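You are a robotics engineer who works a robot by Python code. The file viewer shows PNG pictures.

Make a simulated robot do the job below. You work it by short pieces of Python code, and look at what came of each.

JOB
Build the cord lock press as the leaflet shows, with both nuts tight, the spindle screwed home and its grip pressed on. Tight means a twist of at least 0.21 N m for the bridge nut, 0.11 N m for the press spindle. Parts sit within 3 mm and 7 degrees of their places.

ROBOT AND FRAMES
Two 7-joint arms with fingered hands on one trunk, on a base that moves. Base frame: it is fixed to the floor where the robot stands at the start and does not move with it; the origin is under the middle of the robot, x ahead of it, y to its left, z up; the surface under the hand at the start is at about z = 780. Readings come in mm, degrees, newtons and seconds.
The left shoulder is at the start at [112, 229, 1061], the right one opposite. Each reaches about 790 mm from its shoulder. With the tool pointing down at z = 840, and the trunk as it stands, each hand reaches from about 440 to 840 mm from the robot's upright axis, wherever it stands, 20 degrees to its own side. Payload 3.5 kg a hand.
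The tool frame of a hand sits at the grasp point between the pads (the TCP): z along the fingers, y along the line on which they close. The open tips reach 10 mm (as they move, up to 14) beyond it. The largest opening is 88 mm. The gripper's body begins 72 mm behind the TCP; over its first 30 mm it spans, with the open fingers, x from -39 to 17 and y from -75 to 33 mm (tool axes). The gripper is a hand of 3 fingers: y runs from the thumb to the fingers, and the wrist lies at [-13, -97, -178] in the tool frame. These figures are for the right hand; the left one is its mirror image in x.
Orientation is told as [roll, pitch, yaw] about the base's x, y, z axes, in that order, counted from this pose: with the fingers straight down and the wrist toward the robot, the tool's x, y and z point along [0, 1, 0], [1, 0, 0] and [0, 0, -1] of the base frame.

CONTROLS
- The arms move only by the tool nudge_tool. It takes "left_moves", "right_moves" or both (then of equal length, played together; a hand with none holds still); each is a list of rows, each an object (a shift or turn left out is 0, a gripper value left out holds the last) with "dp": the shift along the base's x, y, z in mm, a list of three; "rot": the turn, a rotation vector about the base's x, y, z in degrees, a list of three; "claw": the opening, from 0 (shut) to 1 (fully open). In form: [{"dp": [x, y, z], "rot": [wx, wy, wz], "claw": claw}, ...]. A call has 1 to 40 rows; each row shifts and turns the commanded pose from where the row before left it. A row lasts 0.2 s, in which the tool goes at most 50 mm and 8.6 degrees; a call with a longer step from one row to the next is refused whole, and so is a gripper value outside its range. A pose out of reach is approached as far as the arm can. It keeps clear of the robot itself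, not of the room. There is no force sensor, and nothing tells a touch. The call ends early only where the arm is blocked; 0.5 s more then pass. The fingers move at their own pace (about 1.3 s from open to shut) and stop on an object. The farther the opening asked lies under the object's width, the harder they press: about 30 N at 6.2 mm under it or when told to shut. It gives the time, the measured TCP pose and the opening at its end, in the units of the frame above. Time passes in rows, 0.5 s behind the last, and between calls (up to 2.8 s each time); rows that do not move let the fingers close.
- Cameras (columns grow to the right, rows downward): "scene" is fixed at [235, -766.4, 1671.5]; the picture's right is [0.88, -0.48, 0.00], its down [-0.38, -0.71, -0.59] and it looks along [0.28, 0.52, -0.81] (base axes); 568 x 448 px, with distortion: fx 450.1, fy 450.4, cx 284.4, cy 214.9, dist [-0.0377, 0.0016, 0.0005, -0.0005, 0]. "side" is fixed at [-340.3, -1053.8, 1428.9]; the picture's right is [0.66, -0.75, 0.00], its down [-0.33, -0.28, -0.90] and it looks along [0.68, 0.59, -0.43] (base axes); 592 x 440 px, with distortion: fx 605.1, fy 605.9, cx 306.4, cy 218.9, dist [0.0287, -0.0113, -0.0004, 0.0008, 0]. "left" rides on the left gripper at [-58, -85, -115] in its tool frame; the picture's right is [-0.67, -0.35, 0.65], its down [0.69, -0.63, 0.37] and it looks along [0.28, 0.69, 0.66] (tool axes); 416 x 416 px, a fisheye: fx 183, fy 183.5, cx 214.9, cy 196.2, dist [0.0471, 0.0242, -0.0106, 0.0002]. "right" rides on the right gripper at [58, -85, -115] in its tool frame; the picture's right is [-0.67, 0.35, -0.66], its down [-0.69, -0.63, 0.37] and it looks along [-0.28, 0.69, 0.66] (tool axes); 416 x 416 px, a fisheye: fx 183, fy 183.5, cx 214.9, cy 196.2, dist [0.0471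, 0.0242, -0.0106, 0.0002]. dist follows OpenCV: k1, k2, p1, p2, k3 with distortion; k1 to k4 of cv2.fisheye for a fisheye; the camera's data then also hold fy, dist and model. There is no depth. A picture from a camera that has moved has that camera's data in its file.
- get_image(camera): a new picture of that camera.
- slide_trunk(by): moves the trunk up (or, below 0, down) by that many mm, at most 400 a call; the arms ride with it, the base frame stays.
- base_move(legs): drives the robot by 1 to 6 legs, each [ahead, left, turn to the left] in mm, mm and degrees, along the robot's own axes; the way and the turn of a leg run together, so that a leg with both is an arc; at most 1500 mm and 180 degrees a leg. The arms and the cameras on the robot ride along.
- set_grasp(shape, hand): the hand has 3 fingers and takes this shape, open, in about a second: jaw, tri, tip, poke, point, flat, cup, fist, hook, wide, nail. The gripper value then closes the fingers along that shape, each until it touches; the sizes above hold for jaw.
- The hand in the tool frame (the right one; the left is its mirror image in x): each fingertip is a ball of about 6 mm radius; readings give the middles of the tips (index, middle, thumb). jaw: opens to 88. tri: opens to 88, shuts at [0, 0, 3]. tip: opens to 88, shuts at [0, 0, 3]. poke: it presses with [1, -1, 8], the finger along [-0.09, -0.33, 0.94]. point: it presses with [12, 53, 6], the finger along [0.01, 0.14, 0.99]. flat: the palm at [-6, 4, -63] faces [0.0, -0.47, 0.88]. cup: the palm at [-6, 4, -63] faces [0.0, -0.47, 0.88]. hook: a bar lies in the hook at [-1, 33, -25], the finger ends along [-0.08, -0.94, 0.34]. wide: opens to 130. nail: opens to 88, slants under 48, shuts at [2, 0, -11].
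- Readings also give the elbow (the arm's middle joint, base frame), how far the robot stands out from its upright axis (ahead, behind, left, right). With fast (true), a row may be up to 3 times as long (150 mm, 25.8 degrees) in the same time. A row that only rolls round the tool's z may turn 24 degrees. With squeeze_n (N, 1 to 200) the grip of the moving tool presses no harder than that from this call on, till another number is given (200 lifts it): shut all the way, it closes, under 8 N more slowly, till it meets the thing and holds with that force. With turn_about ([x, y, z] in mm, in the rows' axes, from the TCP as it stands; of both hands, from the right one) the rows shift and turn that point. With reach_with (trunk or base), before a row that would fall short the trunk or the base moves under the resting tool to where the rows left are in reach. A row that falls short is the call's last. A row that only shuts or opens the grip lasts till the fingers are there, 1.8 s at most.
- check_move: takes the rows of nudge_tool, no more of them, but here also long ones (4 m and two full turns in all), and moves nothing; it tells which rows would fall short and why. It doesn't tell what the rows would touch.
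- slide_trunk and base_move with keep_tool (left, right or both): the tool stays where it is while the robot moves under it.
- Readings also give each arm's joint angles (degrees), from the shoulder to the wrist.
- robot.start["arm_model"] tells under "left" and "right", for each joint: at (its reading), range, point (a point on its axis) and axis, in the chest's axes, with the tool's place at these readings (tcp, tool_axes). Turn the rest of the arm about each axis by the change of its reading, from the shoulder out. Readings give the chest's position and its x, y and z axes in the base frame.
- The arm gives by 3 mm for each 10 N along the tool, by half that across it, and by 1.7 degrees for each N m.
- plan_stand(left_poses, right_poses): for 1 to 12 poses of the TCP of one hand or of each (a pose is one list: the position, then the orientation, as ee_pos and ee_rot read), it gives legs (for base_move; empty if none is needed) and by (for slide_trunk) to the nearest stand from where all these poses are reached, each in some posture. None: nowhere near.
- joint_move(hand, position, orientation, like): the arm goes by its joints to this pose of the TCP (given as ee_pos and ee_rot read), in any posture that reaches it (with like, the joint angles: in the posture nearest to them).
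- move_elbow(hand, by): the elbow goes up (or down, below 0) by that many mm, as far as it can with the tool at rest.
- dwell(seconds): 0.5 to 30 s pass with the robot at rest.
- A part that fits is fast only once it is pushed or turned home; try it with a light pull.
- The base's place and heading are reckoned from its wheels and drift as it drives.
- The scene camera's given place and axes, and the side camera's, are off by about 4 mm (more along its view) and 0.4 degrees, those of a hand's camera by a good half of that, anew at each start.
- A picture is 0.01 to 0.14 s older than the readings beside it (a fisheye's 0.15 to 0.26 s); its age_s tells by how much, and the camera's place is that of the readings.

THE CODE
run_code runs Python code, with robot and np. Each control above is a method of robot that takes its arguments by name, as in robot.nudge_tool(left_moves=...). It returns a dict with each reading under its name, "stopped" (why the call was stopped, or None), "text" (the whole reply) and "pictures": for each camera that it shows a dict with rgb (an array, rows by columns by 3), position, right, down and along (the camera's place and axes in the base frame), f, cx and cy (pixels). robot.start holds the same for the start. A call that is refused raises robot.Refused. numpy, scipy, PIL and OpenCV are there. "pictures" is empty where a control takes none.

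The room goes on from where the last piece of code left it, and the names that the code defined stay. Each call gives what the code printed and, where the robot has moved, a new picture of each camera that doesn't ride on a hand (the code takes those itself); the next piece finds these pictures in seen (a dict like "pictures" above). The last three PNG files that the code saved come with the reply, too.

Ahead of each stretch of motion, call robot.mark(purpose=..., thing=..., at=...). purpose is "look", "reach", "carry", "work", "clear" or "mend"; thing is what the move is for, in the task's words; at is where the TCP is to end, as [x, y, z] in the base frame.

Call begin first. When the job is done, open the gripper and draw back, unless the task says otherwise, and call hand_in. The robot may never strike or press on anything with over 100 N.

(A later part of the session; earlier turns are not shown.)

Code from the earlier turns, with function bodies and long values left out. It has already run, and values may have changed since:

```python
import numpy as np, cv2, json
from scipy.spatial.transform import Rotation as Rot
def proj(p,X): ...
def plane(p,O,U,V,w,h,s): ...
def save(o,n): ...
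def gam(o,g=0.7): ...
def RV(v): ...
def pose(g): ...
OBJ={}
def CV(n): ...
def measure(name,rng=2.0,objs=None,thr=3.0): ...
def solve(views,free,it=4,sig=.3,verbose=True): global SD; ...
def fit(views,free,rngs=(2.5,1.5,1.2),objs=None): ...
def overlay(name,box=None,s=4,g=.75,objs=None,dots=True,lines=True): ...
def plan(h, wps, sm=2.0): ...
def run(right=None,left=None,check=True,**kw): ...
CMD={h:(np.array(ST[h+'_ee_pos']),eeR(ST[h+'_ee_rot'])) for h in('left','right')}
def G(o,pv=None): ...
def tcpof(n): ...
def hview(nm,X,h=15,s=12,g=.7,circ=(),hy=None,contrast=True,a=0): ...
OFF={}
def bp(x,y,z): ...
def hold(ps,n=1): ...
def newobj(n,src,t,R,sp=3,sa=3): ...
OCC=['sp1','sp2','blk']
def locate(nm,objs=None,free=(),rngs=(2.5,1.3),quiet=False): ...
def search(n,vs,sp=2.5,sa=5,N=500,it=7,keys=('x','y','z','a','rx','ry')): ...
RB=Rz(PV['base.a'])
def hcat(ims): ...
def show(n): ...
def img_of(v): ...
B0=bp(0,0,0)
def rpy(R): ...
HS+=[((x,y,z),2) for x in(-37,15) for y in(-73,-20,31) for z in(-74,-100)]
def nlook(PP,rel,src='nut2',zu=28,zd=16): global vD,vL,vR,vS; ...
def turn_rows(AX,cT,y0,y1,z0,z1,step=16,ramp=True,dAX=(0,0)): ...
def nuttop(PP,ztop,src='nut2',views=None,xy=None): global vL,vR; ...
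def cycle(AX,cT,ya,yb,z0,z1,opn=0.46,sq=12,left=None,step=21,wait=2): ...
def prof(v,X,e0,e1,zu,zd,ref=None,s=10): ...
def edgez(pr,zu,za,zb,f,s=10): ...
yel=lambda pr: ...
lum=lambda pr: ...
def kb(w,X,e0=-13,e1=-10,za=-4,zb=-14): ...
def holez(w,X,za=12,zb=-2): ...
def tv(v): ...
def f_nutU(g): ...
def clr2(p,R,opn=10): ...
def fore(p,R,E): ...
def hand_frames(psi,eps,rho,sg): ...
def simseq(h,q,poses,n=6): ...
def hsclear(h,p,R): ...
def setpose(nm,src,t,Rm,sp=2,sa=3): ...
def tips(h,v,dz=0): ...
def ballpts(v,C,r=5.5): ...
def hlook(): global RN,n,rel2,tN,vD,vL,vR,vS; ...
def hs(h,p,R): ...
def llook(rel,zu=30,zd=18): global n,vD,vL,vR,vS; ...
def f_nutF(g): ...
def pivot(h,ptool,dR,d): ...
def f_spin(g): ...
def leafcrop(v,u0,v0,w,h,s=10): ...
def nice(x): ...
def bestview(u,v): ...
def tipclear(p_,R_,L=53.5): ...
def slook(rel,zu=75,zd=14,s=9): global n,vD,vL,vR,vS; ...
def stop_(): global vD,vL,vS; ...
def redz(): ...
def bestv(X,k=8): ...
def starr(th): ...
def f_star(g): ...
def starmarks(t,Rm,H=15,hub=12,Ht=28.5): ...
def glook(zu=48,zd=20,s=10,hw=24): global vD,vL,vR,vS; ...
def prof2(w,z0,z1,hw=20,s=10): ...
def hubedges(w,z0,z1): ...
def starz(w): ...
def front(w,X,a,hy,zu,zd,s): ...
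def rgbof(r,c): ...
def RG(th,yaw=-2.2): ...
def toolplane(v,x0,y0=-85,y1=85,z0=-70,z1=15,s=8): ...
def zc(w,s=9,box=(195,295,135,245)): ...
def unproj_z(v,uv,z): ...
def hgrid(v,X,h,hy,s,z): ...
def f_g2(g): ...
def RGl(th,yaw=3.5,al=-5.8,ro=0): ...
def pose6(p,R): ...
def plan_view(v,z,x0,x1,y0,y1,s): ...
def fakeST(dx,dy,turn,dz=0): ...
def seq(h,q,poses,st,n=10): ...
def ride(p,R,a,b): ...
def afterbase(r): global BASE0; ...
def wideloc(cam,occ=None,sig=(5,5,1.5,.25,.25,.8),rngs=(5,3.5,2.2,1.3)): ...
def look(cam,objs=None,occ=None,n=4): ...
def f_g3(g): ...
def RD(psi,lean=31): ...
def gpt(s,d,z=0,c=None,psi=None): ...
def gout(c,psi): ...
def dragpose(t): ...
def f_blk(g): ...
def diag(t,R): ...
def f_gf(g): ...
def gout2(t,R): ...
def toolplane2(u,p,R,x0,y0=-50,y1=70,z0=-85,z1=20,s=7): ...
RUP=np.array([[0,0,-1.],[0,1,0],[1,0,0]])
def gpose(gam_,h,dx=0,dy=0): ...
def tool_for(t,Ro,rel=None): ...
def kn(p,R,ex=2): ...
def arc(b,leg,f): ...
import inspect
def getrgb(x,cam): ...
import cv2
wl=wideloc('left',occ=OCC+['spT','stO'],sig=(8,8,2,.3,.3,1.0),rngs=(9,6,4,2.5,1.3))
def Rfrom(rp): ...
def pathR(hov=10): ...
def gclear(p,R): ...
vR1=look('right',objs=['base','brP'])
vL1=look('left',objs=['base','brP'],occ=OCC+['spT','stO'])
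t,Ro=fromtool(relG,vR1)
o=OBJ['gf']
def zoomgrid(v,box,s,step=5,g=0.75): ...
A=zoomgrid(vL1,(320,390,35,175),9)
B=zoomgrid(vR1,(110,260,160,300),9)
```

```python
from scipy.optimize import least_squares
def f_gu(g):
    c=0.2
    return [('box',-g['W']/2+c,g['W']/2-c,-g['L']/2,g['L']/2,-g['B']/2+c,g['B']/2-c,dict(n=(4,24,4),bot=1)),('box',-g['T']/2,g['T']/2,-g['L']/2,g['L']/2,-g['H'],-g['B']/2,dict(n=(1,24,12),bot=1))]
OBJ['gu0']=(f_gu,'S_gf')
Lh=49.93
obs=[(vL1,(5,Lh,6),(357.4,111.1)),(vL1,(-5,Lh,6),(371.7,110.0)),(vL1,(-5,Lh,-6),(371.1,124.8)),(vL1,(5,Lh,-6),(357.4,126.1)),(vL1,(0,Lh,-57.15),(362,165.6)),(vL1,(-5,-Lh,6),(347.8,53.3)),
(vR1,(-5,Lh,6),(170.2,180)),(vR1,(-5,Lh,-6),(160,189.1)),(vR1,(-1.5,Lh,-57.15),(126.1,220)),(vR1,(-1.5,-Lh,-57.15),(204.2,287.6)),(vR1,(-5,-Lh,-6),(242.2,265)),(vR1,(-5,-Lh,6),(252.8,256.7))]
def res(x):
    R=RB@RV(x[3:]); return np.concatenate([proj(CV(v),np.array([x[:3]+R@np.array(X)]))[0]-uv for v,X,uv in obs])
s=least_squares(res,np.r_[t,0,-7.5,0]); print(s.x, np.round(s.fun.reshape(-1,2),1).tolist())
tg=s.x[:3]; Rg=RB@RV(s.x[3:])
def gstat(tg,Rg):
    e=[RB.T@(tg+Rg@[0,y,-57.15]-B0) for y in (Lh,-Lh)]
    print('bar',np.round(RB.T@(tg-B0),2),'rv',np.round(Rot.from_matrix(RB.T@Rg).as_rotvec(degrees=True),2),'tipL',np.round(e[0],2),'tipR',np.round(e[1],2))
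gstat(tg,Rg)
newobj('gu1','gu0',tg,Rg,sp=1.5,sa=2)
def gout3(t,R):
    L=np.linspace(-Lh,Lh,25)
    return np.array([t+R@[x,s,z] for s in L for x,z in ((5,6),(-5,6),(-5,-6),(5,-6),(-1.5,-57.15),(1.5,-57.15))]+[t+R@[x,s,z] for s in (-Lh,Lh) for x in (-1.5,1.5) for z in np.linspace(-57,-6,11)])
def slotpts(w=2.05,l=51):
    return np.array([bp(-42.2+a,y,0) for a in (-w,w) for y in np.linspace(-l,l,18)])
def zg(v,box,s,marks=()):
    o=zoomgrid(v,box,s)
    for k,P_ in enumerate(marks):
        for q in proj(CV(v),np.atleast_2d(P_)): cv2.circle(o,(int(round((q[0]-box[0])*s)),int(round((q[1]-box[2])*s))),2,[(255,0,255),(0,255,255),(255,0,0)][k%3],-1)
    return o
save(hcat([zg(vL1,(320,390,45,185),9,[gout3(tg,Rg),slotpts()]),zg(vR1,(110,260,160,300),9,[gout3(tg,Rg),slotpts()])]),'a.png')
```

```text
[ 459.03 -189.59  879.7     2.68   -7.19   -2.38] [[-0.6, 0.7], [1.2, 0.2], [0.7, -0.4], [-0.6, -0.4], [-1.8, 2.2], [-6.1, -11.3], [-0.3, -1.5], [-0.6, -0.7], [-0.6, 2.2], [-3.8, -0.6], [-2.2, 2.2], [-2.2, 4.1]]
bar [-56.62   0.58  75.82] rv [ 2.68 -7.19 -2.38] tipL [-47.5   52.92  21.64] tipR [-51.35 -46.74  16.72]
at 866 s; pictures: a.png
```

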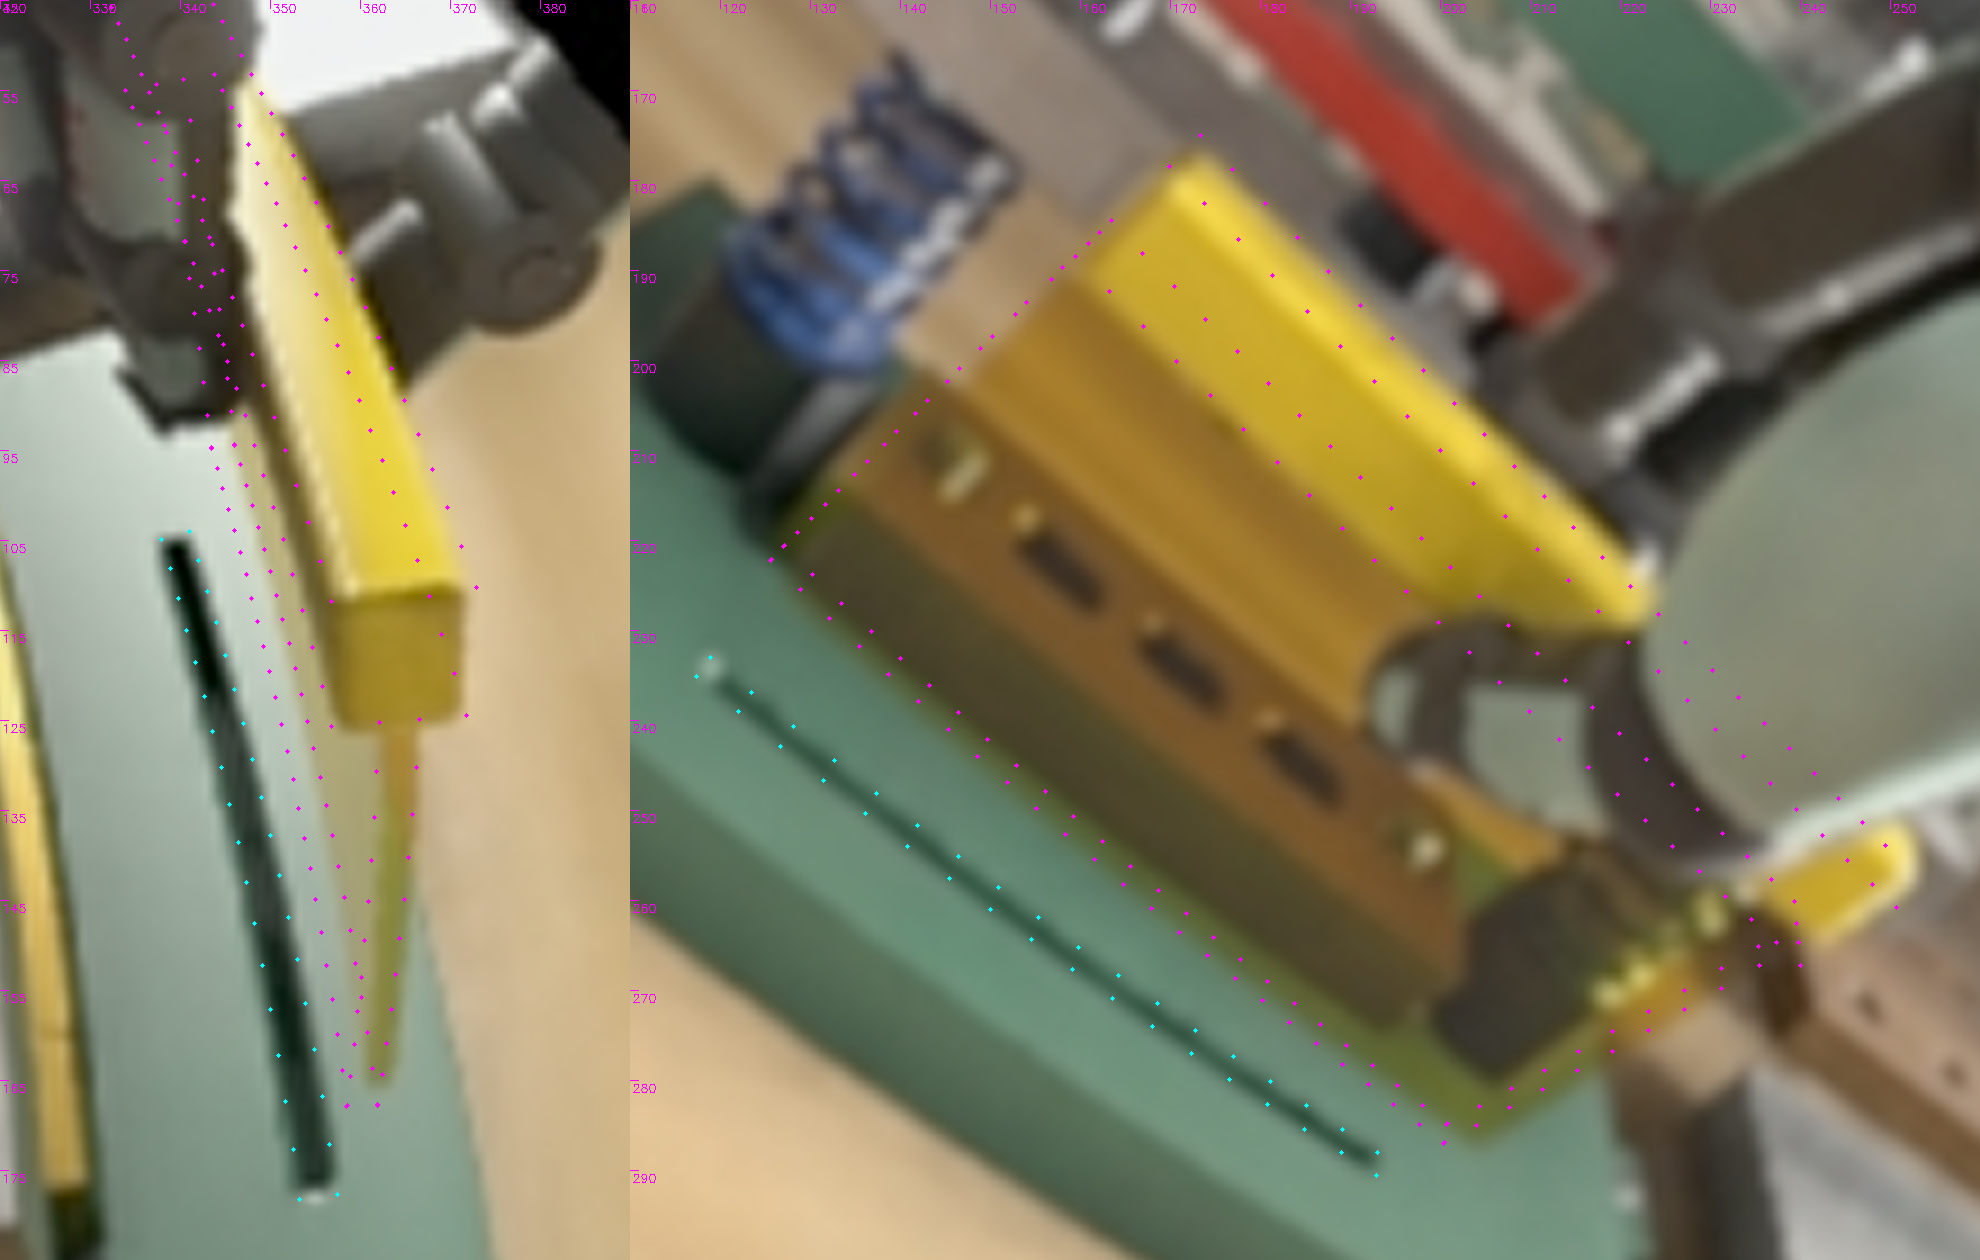

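```python
obs=[o for i,o in enumerate(obs) if i!=5]
s=least_squares(res,np.r_[t,0,-7.5,0]); print(s.x, np.round(s.fun.reshape(-1,2),1).tolist())
tg=s.x[:3]; Rg=RB@RV(s.x[3:]); gstat(tg,Rg)
def res2(x):
    R=RB@RV(x[3:6]); o=[]
    for v,X,uv in obs:
        X=np.array(X,float); X[1]*=x[6]/Lh
        if X[2]<-50: X[2]=-x[7]
        else: X[2]*=x[8]/6; X[0]*=x[9]/5
        o.append(proj(CV(v),np.array([x[:3]+R@X]))[0]-uv)
    return np.concatenate(o)
s2=least_squares(res2,np.r_[s.x,Lh,57,6,5]); print(s2.x, np.round(s2.fun.reshape(-1,2),1).tolist())
save(hcat([zg(vL1,(320,390,45,185),9,[gout3(tg,Rg),slotpts()]),zg(vR1,(110,260,160,300),9,[gout3(tg,Rg),slotpts()])]),'a.png')
```

```text
[ 459.67 -189.68  881.23    1.29   -6.19   -1.61] [[-0.8, 0.8], [0.9, -0.1], [0.7, -1.0], [-0.6, -0.6], [-1.0, 0.7], [-0.0, -2.0], [-0.1, -0.8], [0.3, 3.6], [-1.0, -1.4], [0.2, -0.2], [-0.1, 1.3]]
bar [-55.98   0.51  77.35] rv [ 1.29 -6.19 -1.61] tipL [-48.46  51.61  21.75] tipR [-51.15 -48.19  19.35]
[ 460.44 -190.56  880.33    1.95   -5.48   -0.75   50.71   54.69    6.24    4.47] [[-0.1, 0.8], [-0.2, -0.2], [-0.1, -0.4], [0.4, 0.0], [0.1, -0.1], [0.4, -2.0], [-0.3, -0.4], [0.7, 2.2], [0.3, -1.8], [-0.5, 0.4], [-0.4, 1.7]]
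at 866 s; pictures: a.png
```

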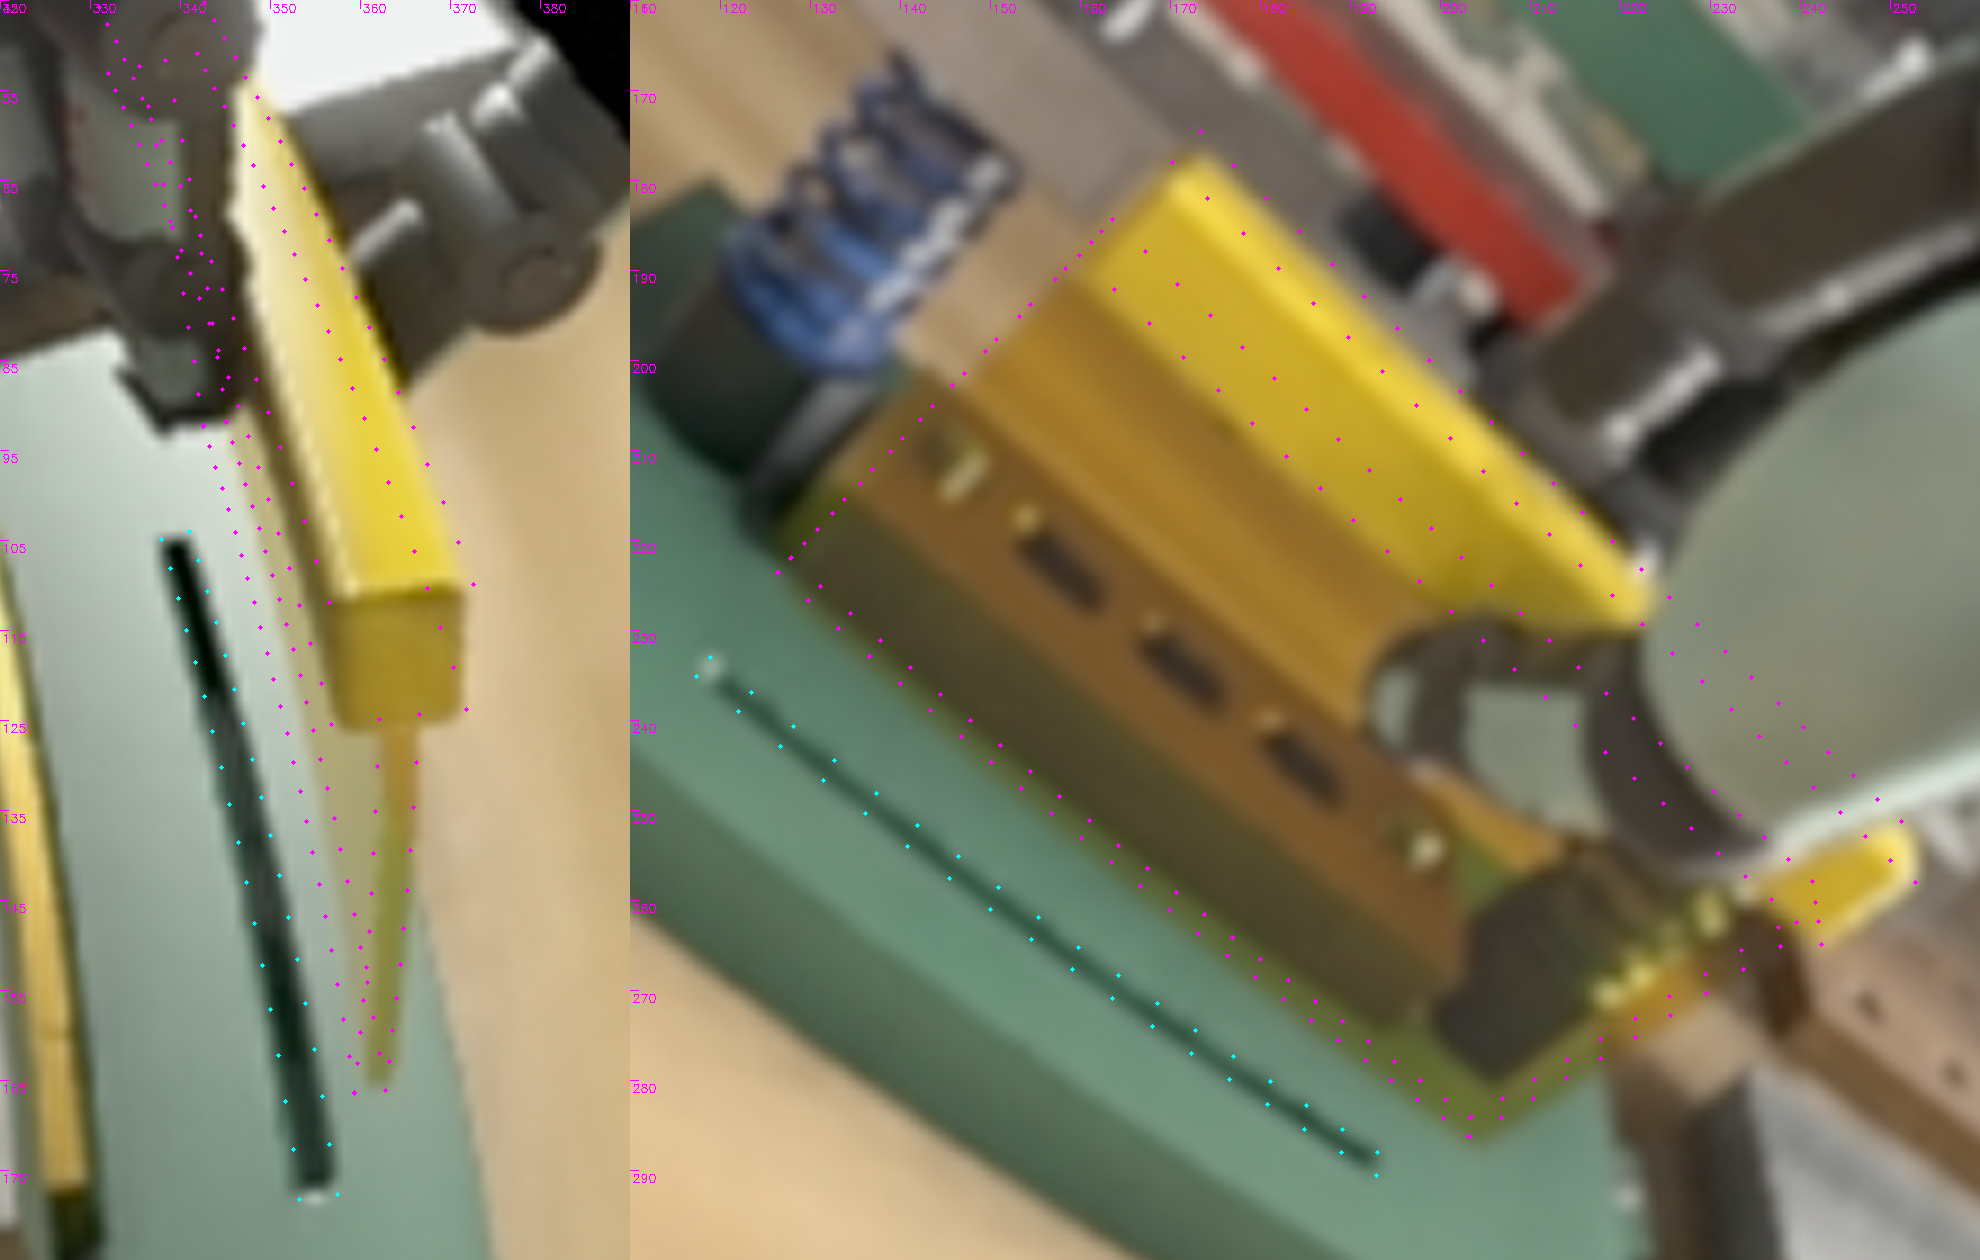

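```python
from scipy.ndimage import map_coordinates, gaussian_filter
GS=dict(L=99.87,H=57.15,B=12.0,W=10.0,T=3.0,c=0.8)
def gedge(k,u,S):
    L,H,B,W,T,c=S['L']/2,S['H'],S['B']/2,S['W']/2,S['T']/2,S['c']*0.3
    one=np.ones_like(u)
    d={'tf':(-(W-c)*one,u,(B-c)*one),'tb':((W-c)*one,u,(B-c)*one),'bb':((W-c)*one,u,-(B-c)*one),'bf':(-(W-c)*one,u,-(B-c)*one),
       'Lt':(u,(L-c)*one,(B-c)*one),'Lb':(u,(L-c)*one,-(B-c)*one),'Lf':(-(W-c)*one,(L-c)*one,u),'Lk':((W-c)*one,(L-c)*one,u),
       'Rk':((W-c)*one,-(L-c)*one,u),'Rt':(u,-(L-c)*one,(B-c)*one),
       'sLf':(-T*one,L*one,u),'sLk':(T*one,L*one,u),'sRk':(T*one,-L*one,u),'sbk':(T*one,u,-H*one),'sbf':(-T*one,u,-H*one),'sLb':(u,L*one,-H*one)}
    return np.stack(d[k],1)
def chan(v,m):
    im=img_of(v).astype(np.float32)
    if m=='y': return (im[...,0]+im[...,1])/2-im[...,2]
    if m=='b': return im[...,2]
    if m=='r': return ((im[...,0]+im[...,1])/2+8)/(im[...,2]+8)*50
    if m=='lr': return 60*np.log(((im[...,0]+im[...,1])/2+4)/(im[...,2]+4))
    return im.mean(2)
def findedge(v,X,X2,m,rng):
    q=CV(v); uv=proj(q,X); tt=proj(q,X2)-uv; tt/=np.linalg.norm(tt,axis=1,keepdims=True); n=np.c_[-tt[:,1],tt[:,0]]
    I=gaussian_filter(chan(v,m),0.4); s=np.arange(-rng-0.6,rng+0.61,0.1); out=[]
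    for p,t_,n_ in zip(uv,tt,n):
        pr=sum(map_coordinates(I,[(p[1]+s*n_[1]+a*t_[1]),(p[0]+s*n_[0]+a*t_[0])],order=3) for a in (-0.7,0,0.7))/3
        g=np.abs(pr[12:]-pr[:-12]); k=np.argmax(g); out.append((p+s[6:-6][k]*n_,n_,g[k],0<k<len(g)-1))
    return out
EL=[('tf',-10,47,12,'b'),('Lt',-3,3,3,'g'),('Lf',-4,4,3,'b'),('Lb',-4,-2.7,2,'b'),('Lb',2.8,3.8,2,'b'),('bb',15,46,8,'g'),('sLf',-54,-10,10,'lr'),('sLk',-54,-10,10,'b'),('sbk',-42,40,16,'lr'),('sLb',-.3,.3,2,'lr')]
ER=[('tb',10,47,9,'y'),('bf',14,47,9,'g'),('Lf',-4,4,3,'y'),('sLf',-42,-9,9,'lr'),('sbf',-47,45,20,'lr'),('sRk',-54,-25,8,'lr'),('Rk',-4,4,3,'y'),('Rt',-3,3,2,'y')]
def gfit(x0,specs,S,free=(),rngs=(2.5,1.8,1.3,1.0),prior=None,verbose=True):
    x=np.array(x0,float); S=dict(S); S0=dict(S)
    for rng in rngs:
        R=RB@RV(x[3:6]); M=[]
        for v,E in specs:
            for k,a,b,n,m in E:
                u=np.linspace(a,b,n); X=x[:3]+gedge(k,u,S)@R.T; X2=x[:3]+gedge(k,u+0.1,S)@R.T
                f=findedge(v,X,X2,m,rng); ok=np.array([e[3] and e[2]>2 for e in f])
                if ok.any(): M.append((v,k,u[ok],np.array([e[0] for e in f])[ok],np.array([e[1] for e in f])[ok]))
        def rs(z,parts=False):
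            R=RB@RV(z[3:6]); Sx=dict(S); Sx.update(zip(free,z[6:])); o=[((proj(CV(v),z[:3]+gedge(k,u,Sx)@R.T)-p)*n).sum(1) for v,k,u,p,n in M]
            if parts: return o
            o=o+[np.array([(Sx[k]-S0[k])/1.0*0.3 for k in free])]
            if prior is not None: o.append((z[:6]-prior[0])/prior[1]*0.3)
            return np.concatenate(o)
        s=least_squares(rs,np.r_[x,[S[k] for k in free]],loss='soft_l1',f_scale=0.3); x=s.x[:6]; S.update(zip(free,s.x[6:]))
    if verbose:
        print([(v[:1],k,len(r_),round(float(np.median(r_)),2),round(float(np.std(r_)),2)) for (v,k,u,p,n),r_ in zip(M,rs(s.x,True))]); print({k:round(float(v),2) for k,v in S.items()})
    return x,S
def gstat(x,S=None):
    S=S or GS; tg=x[:3]; Rg=RB@RV(x[3:6])
    e=[RB.T@(tg+Rg@[0,y,-S['H']]-B0) for y in (S['L']/2,-S['L']/2)]
    print('bar',np.round(RB.T@(tg-B0),2),'rv',np.round(x[3:6],2),'tipL',np.round(e[0],2),'tipR',np.round(e[1],2))
x1,S1=gfit(s.x,[(vL1,EL),(vR1,ER)],GS,free=('L','H','B','W','T')); gstat(x1,S1)
def gout4(x,S):
    R=RB@RV(x[3:6]); u=np.linspace(-S['L']/2,S['L']/2,25); w=np.linspace(-S['H'],-6,12)
    return x[:3]+np.vstack([gedge(k,u,S) for k in ('tf','tb','bb','bf','sbk','sbf')]+[gedge(k,w,S) for k in ('sLf','sLk','sRk')])@R.T
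save(hcat([zg(vL1,(320,390,45,185),9,[gout4(x1,S1),slotpts()]),zg(vR1,(110,260,160,300),9,[gout4(x1,S1),slotpts()])]),'a.png')
```

```text
[('l', 'tf', 10, 0.04, 0.31), ('l', 'Lf', 3, 0.02, 0.12), ('l', 'Lb', 2, 0.16, 0.15), ('l', 'Lb', 2, 0.15, 0.15), ('l', 'bb', 8, 0.02, 0.11), ('l', 'sLf', 10, 0.0, 0.09), ('l', 'sLk', 10, 0.07, 0.14), ('l', 'sbk', 15, 0.09, 0.09), ('l', 'sLb', 2, 0.18, 0.05), ('r', 'tb', 9, -0.06, 0.15), ('r', 'bf', 9, -0.1, 0.17), ('r', 'Lf', 3, -0.19, 0.21), ('r', 'sLf', 8, -0.17, 0.42), ('r', 'sbf', 20, 0.0, 0.13), ('r', 'sRk', 8, 0.04, 0.17), ('r', 'Rt', 1, 0.38, 0.0)]
{'L': 99.43, 'H': 56.16, 'B': 12.75, 'W': 9.83, 'T': 2.47, 'c': 0.8}
bar [-56.87   0.55  77.06] rv [-0.14 -5.16 -2.74] tipL [-49.45  49.95  21.11] tipR [-54.2  -49.36  21.14]
at 866 s; pictures: a.png
```

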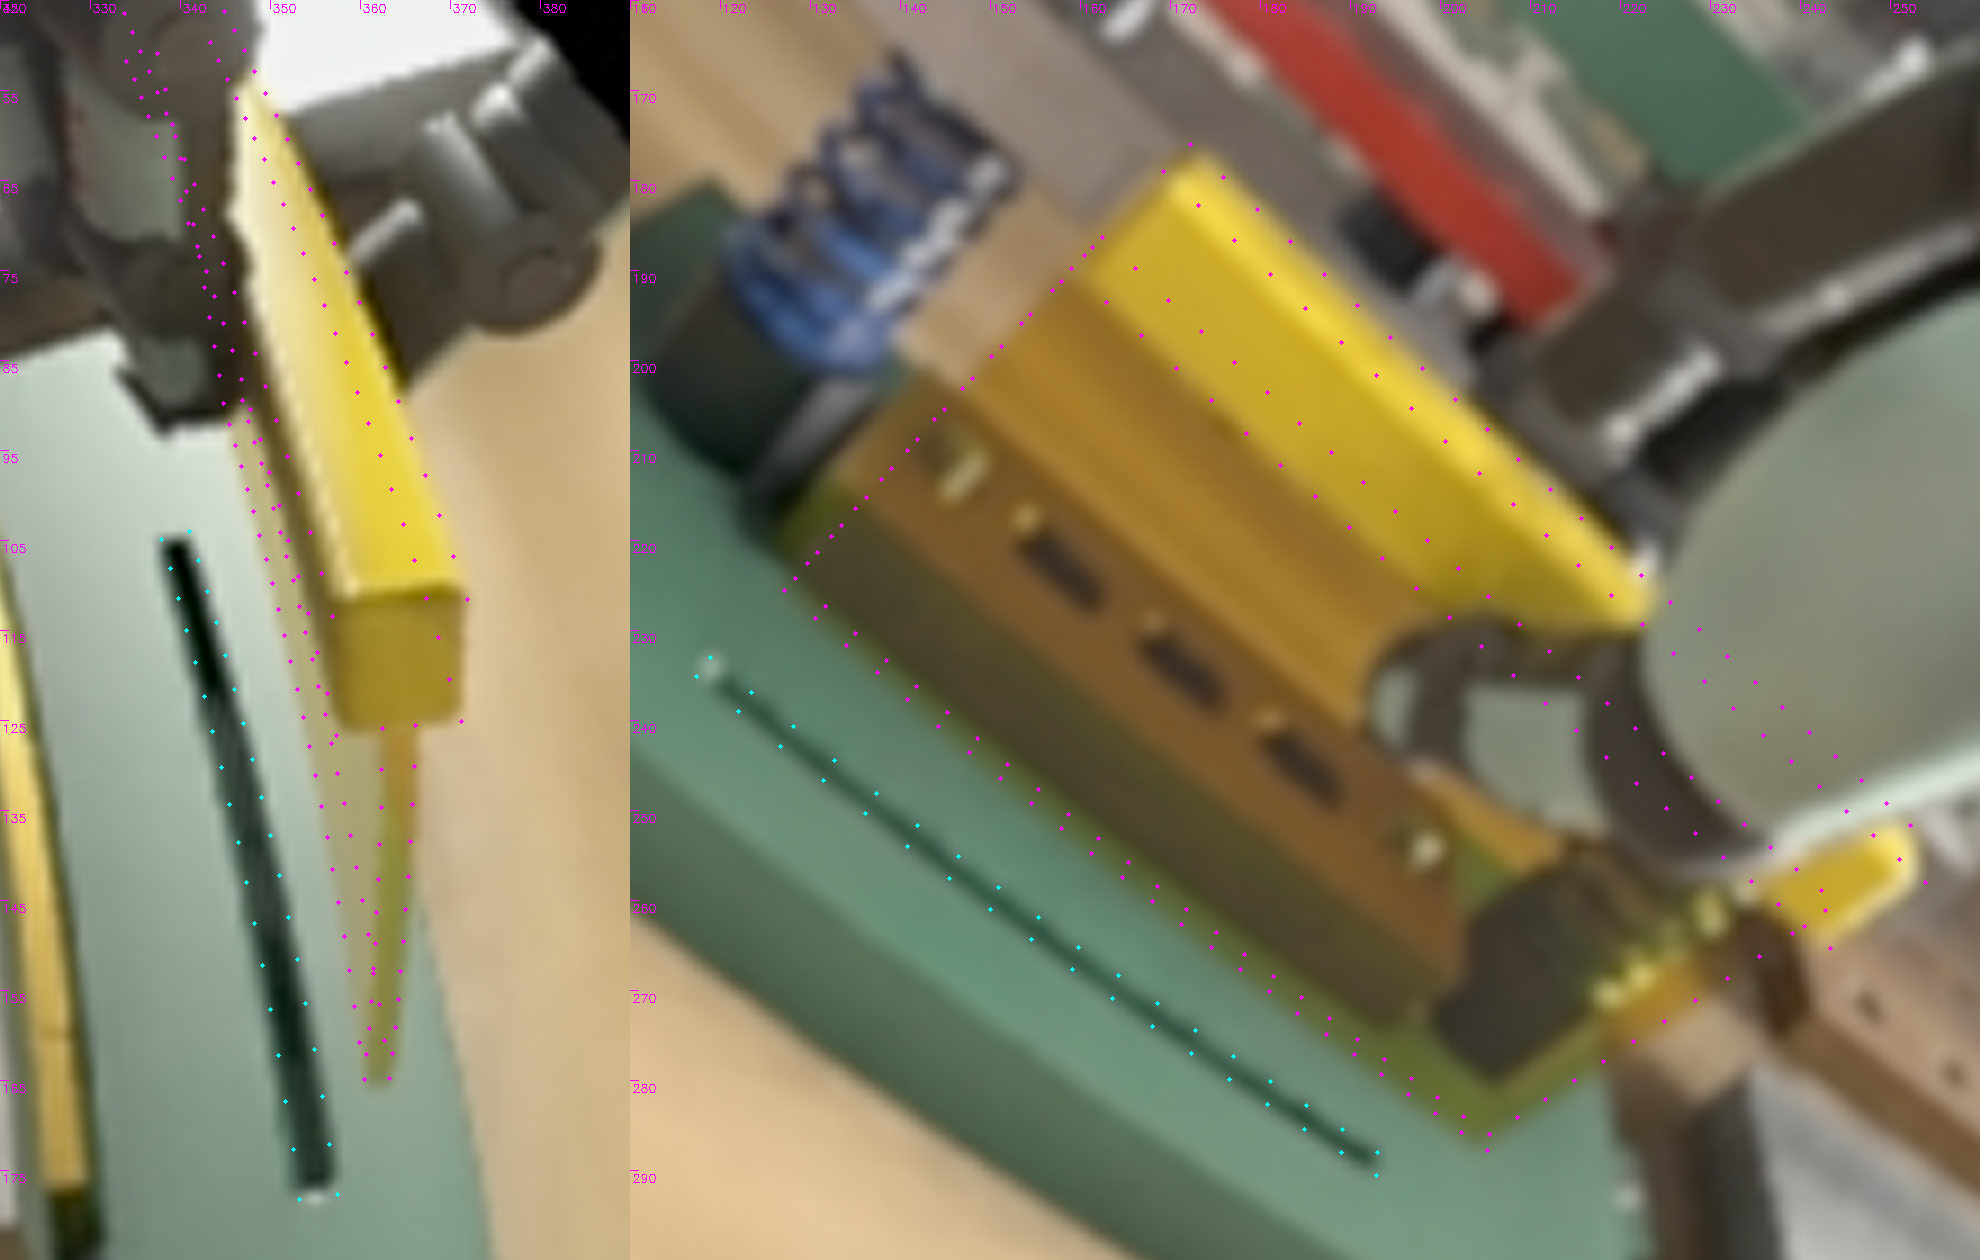

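```python
def slotscan(v,ys=np.linspace(-46,46,9),verbose=True):
    q=CV(v); I=img_of(v).astype(np.float32).mean(2); out=[]
    xs=np.arange(-49,-35,0.1)
    for y in ys:
        pr=0
        for dy in (-2,0,2):
            uv=proj(q,np.array([bp(x,y+dy,0) for x in xs])); pr=pr+map_coordinates(I,[uv[:,1],uv[:,0]],order=3)/3
        lin=(np.clip(pr,0,255)/255)
        bg=np.linspace(lin[:15].mean(),lin[-15:].mean(),len(xs)); d=(bg-lin)/bg; k=d.argmax(); half=d>d[k]/2
        a=k
        while a>0 and half[a-1]: a-=1
        b=k
        while b<len(xs)-1 and half[b+1]: b+=1
        out.append((y,(xs[a]+xs[b])/2,xs[b]-xs[a]+.1,d[k]))
    out=np.array(out)
    if verbose: print(np.round(out.T,2))
    return out
slotscan(vL1); slotscan(wl); slotscan(vR1)
def slotends(v):
    q=CV(v); I=img_of(v).astype(np.float32).mean(2)
    for sg in (-1,1):
        ys=sg*np.arange(44,58,1.0); uv=proj(q,np.array([bp(-42.2,y,0) for y in ys])); print(v,sg,np.round(map_coordinates(I,[uv[:,1],uv[:,0]],order=3)).astype(int))
slotends(vL1);slotends(vR1)
save(hcat([hview(vL1,bp(-42.2,0,0),h=12,hy=60,s=16,a=-2.23,contrast=False).transpose(1,0,2)[::-1].copy(),hview(vR1,bp(-42.2,0,0),h=12,hy=60,s=16,a=-2.23,contrast=False).transpose(1,0,2)[::-1].copy()]).transpose(1,0,2)[:,::-1].copy(),'a.png')
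```

```text
[[-46.   -34.5  -23.   -11.5    0.    11.5   23.    34.5   46.  ]
 [-41.65 -41.7  -41.75 -41.85 -41.75 -41.9  -41.9  -41.95 -42.15]
 [  4.6    4.5    4.8    5.2    5.     5.3    4.7    4.8    4.8 ]
 [  1.     1.     0.97   0.78   0.8    0.76   0.91   0.85   0.79]]
[[-46.   -34.5  -23.   -11.5    0.    11.5   23.    34.5   46.  ]
 [-41.75 -41.7  -41.85 -41.9  -41.95 -41.85 -41.95 -42.2  -42.3 ]
 [  5.     4.9    4.8    4.9    4.6    5.2    4.8    4.7    4.3 ]
 [  0.98   0.98   0.98   0.98   1.     0.86   0.92   0.95   0.94]]
[[-46.   -34.5  -23.   -11.5    0.    11.5   23.    34.5   46.  ]
 [-42.5  -42.5  -42.4  -42.5  -42.45 -42.5  -42.3  -42.3  -42.25]
 [  4.3    4.3    4.7    4.3    4.2    4.1    4.3    4.3    4.2 ]
 [  0.57   0.53   0.46   0.46   0.5    0.47   0.48   0.48   0.44]]
left719 -1 [  2   5   6   1   0  23  71 133 178 190 188 187 187 188]
left719 1 [ 24  25  27  27  25  23  69 147 128 112 112 112 112 112]
right718 -1 [ 47  46  47  44  41  47  60  79  94 103 105 105 105 105]
right718 1 [ 46  47  46  45  54  88 124 118  94  85  85  85  86  85]
Traceback (most recent call last):
  File "code411", line 24, in <module>
    save(hcat([hview(vL1,bp(-42.2,0,0),h=12,hy=60,s=16,a=-2.23,contrast=False).transpose(1,0,2)[::-1].copy(),hview(vR1,bp(-42.2,0,0),h=12,hy=60,s=16,a=-2.23,contrast=False).transpose(1,0,2)[::-1].copy()]).transpose(1,0,2)[:,::-1].copy(),'a.png')
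         ~~~~~~~~~~~~~~~~~~~~~~~~~~~~~~~~~~~~~~~~~~~~~~~~~~~~~~~~~~~~~~~~~~~~~~~~~~~~~~~~~~~~~~~~~~~~~~~~~~~~~~~~~~~~~~~~~~~~~~~~~~~~~~~~~~~~~~~~~~~~~~~~~~~~~~~~~~~~~~~~~~~~~~~~~~~~~~~~~~~~~~~~~~~~~~~~~~~~~~~~~~~~~^^^^^^^
TypeError: Image.transpose() takes 2 positional arguments but 4 were given
at 866 s; pictures: none, as the robot has not moved
```

```python
def sideview(v,y,x0=-85,x1=-5,z0=-5,z1=160,s=8,g=0.7):
    o=plane(CV(v),bp(x1,y,z1),RB@[-1,0,0],[0,0,-1],x1-x0,z1-z0,s); o=gam(o,g).copy()
    for x in range(int(np.ceil(x0/10)*10),x1,10):
        for k in range(0,o.shape[0],16): cv2.line(o,(int((x1-x)*s),k),(int((x1-x)*s),k+2),(0,255,255),1)
        cv2.putText(o,str(x),(int((x1-x)*s)+2,26),0,.45,(255,0,255),1)
    for z in range(int(np.ceil(z0/10)*10),z1,10):
        for k in range(0,o.shape[1],16): cv2.line(o,(k,int((z1-z)*s)),(k+2,int((z1-z)*s)),(0,255,255),1)
        cv2.putText(o,str(z),(2,int((z1-z)*s)-2),0,.45,(255,0,255),1)
    for k in range(0,o.shape[0],8): cv2.line(o,(int((x1+22)*s),k),(int((x1+22)*s),k+4),(255,0,0),1)
    cv2.putText(o,'%s y=%g'%(v,y),(3,12),0,.45,(255,255,0),1)
    return o
print(RB.T@(CV(vL1)['position']-B0))
save(hcat([sideview(vL1,10),sideview(vL1,-8),sideview(vL1,49.7)]),'a.png')
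p,R=tcpof(vR1); print(kn(p,R)); print([np.round(RB.T@(p+R@np.array(c,float)-B0),1).tolist() for c,_ in HS[:10]])
```

```text
[-40.53 139.14 177.5 ]
[np.float64(19.5), np.float64(15.2), np.float64(10.1), np.float64(22.2), np.float64(24.8), np.float64(10.5), np.float64(21.7)]
[[-48.1, 0.2, 71.8], [-44.9, 1.3, 88.4], [-40.8, 3.7, 112.9], [-49.2, 9.9, 143.6], [-54.5, -9.0, 97.3], [-41.2, -11.2, 109.8], [-48.9, -15.1, 143.0], [-59.5, -0.2, 65.4], [-73.7, -0.6, 73.9], [-95.0, -3.1, 86.1]]
at 866 s; pictures: a.png
```

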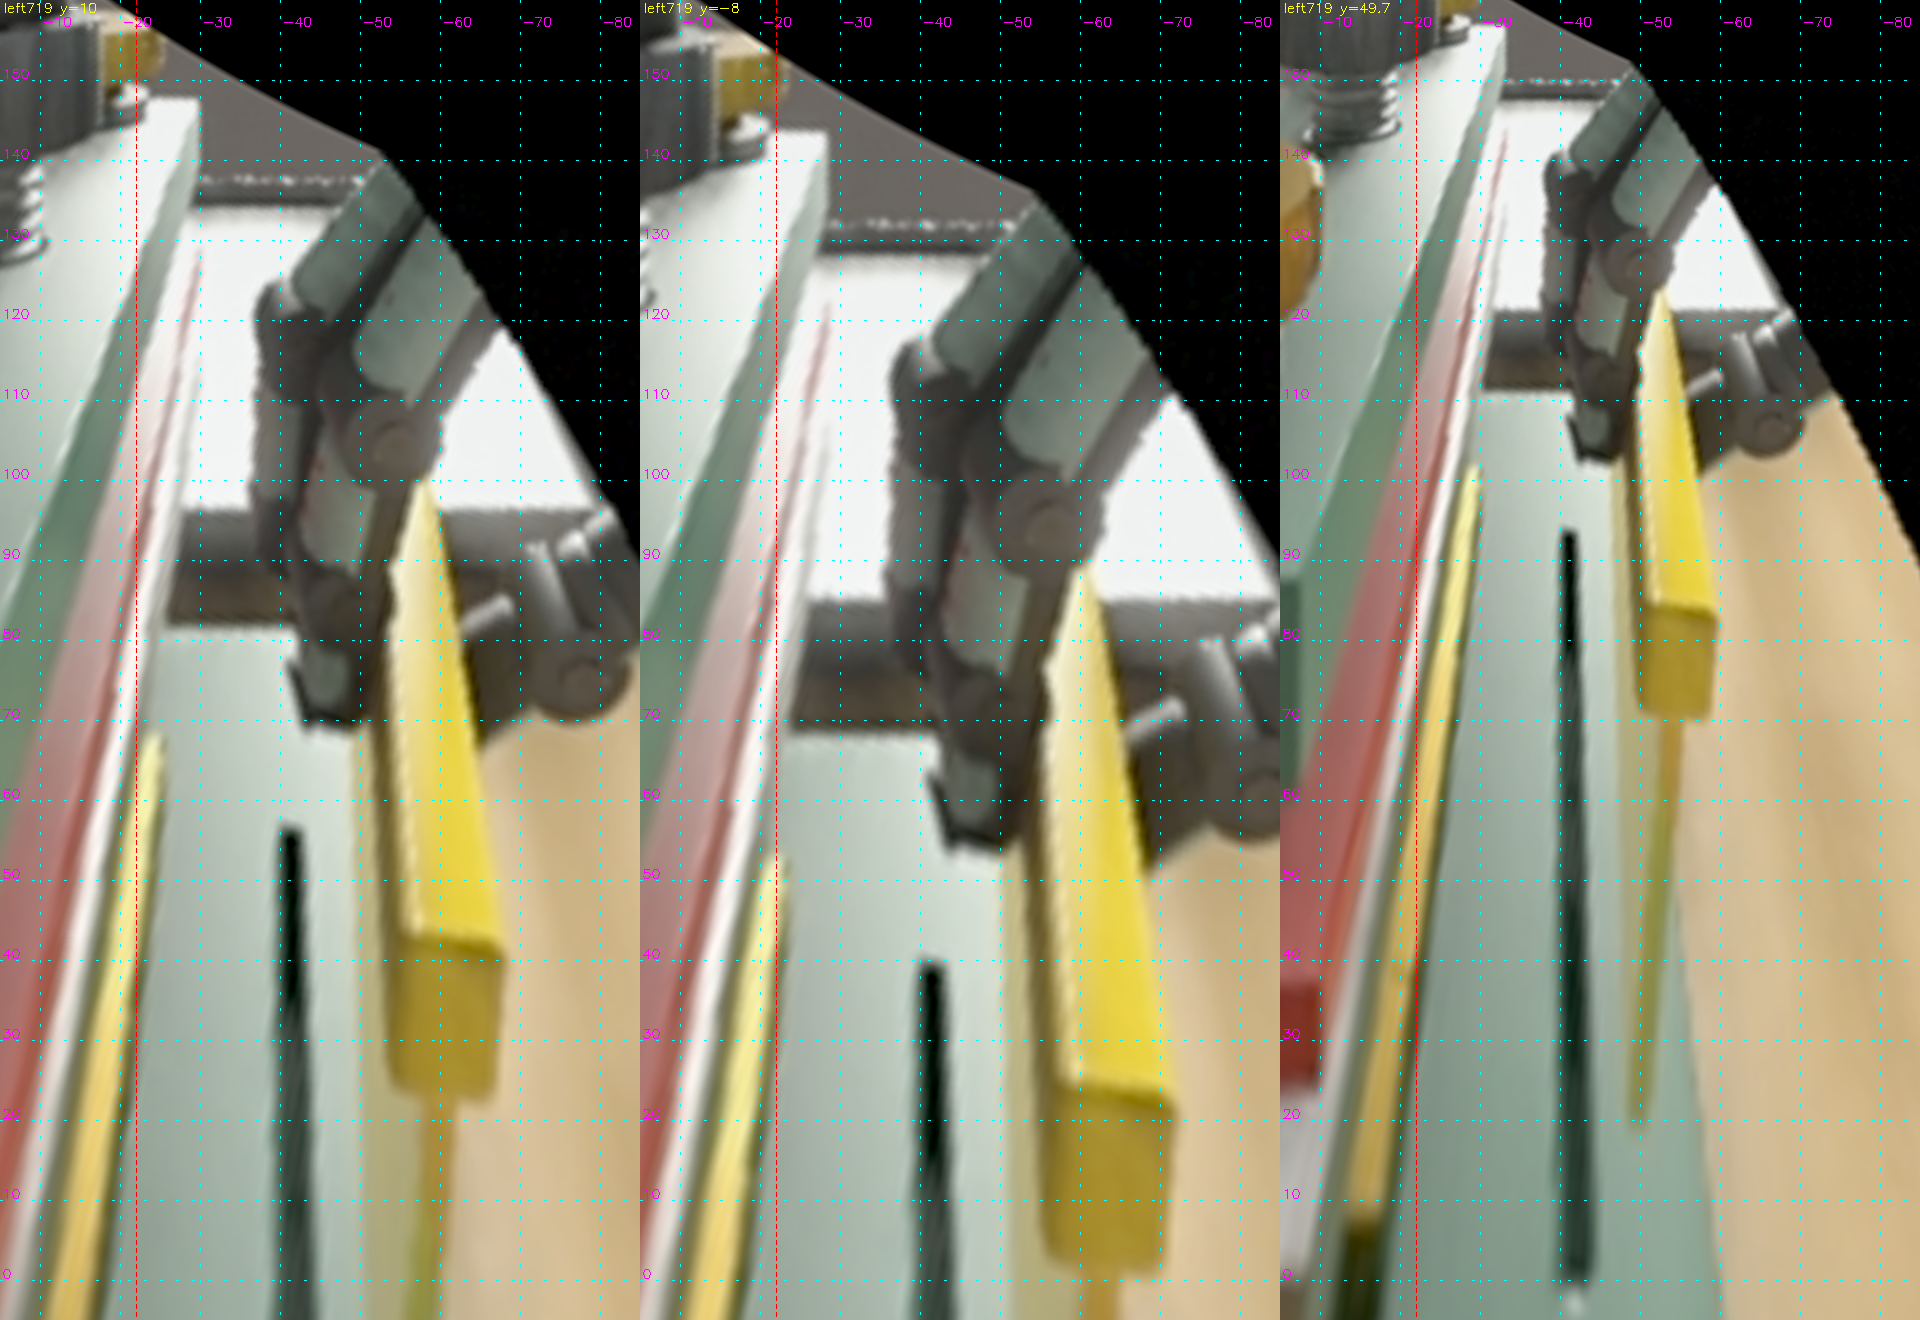

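```python
GS.update(S1)
def gmove(x,tip,rv):
    # rigid move of the right hand that takes the guard from pose x to bottom-edge centre 'tip' (base coords) and rotvec rv
    Rg=RB@RV(x[3:6]); Rn=RB@RV(rv); tn=bp(*tip)+Rn@[0,0,GS['H']]; dR=Rn@Rg.T
    p,R=CMD['right']; pt=p+OFF['right'][0]
    return tn+dR@(pt-x[:3])-OFF['right'][0], dR@R, np.r_[tn,rv]
p2,R2,x2p=gmove(x1,(-42.3,0.6,4.0),[0,-5.2,0]); print(p2-CMD['right'][0],rpy(R2))
ps=plan('right',[(p2,R2,5,None,1.0)],sm=1.0); print(len(ps))
r=run(right=hold(ps,3))
def glook(xp,free=()):
    vR=look('right',objs=['base','brP']); locate(vR,quiet=True)
    vL=look('left',objs=['base','brP'],occ=OCC+['spT','stO']); locate(vL,quiet=True)
    x,S=gfit(xp,[(vL,EL),(vR,ER)],GS,free=free); gstat(x,S)
    save(hcat([zg(vL,(315,385,55,195),9,[gout4(x,S),slotpts()]),zg(vR,(105,255,160,300),9,[gout4(x,S),slotpts()])]),'a.png')
    return vL,vR,x,S
vL2,vR2,x2,S2=glook(x2p)
```

```text
[  9.52  -0.14 -17.13] [1.7559578045490392, -33.79412133240145, 0.13284718049915872]
5
t 867.8 right [472.8, -189.6, 853.7] [1.8, -33.5, 0.0] err [ 0.64  2.35 -1.91] [ 0.04  0.29 -0.11] w 5.2 [[7.6, 7.8, 3.0], [-6.6, 7.4, 3.5], [0.7, -9.0, 1.8]]
true [ 473.04 -189.89  854.78] off [ 0.88  2.05 -0.83] [ 0.04  0.22 -0.19]
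true [576.56 -81.36 866.29] off [-1.74  1.64 -0.71] [-0.13  0.06  0.04]
[('l', 'tf', 10, -0.41, 0.41), ('l', 'Lf', 3, -0.09, 0.09), ('l', 'Lb', 2, -0.37, 0.15), ('l', 'Lb', 2, -0.77, 0.15), ('l', 'bb', 5, 0.16, 0.11), ('l', 'sLf', 10, 0.1, 0.31), ('l', 'sLk', 9, -0.01, 0.34), ('l', 'sbk', 9, 0.47, 0.22), ('l', 'sLb', 2, 0.22, 0.05), ('r', 'tb', 9, 0.12, 0.14), ('r', 'bf', 9, 0.26, 0.11), ('r', 'Lf', 1, -1.22, 0.0), ('r', 'sLf', 6, 0.14, 0.52), ('r', 'sbf', 20, -0.2, 0.16), ('r', 'sRk', 5, 0.31, 0.24)]
{'L': 99.43, 'H': 56.16, 'B': 12.75, 'W': 9.83, 'T': 2.47, 'c': 0.8}
bar [-46.63   2.19  60.08] rv [-0.41 -4.65 -1.  ] tipL [-41.2   51.45   3.78] tipR [-42.95 -47.96   4.43]
at 868 s; pictures: scene, side, a.png
```

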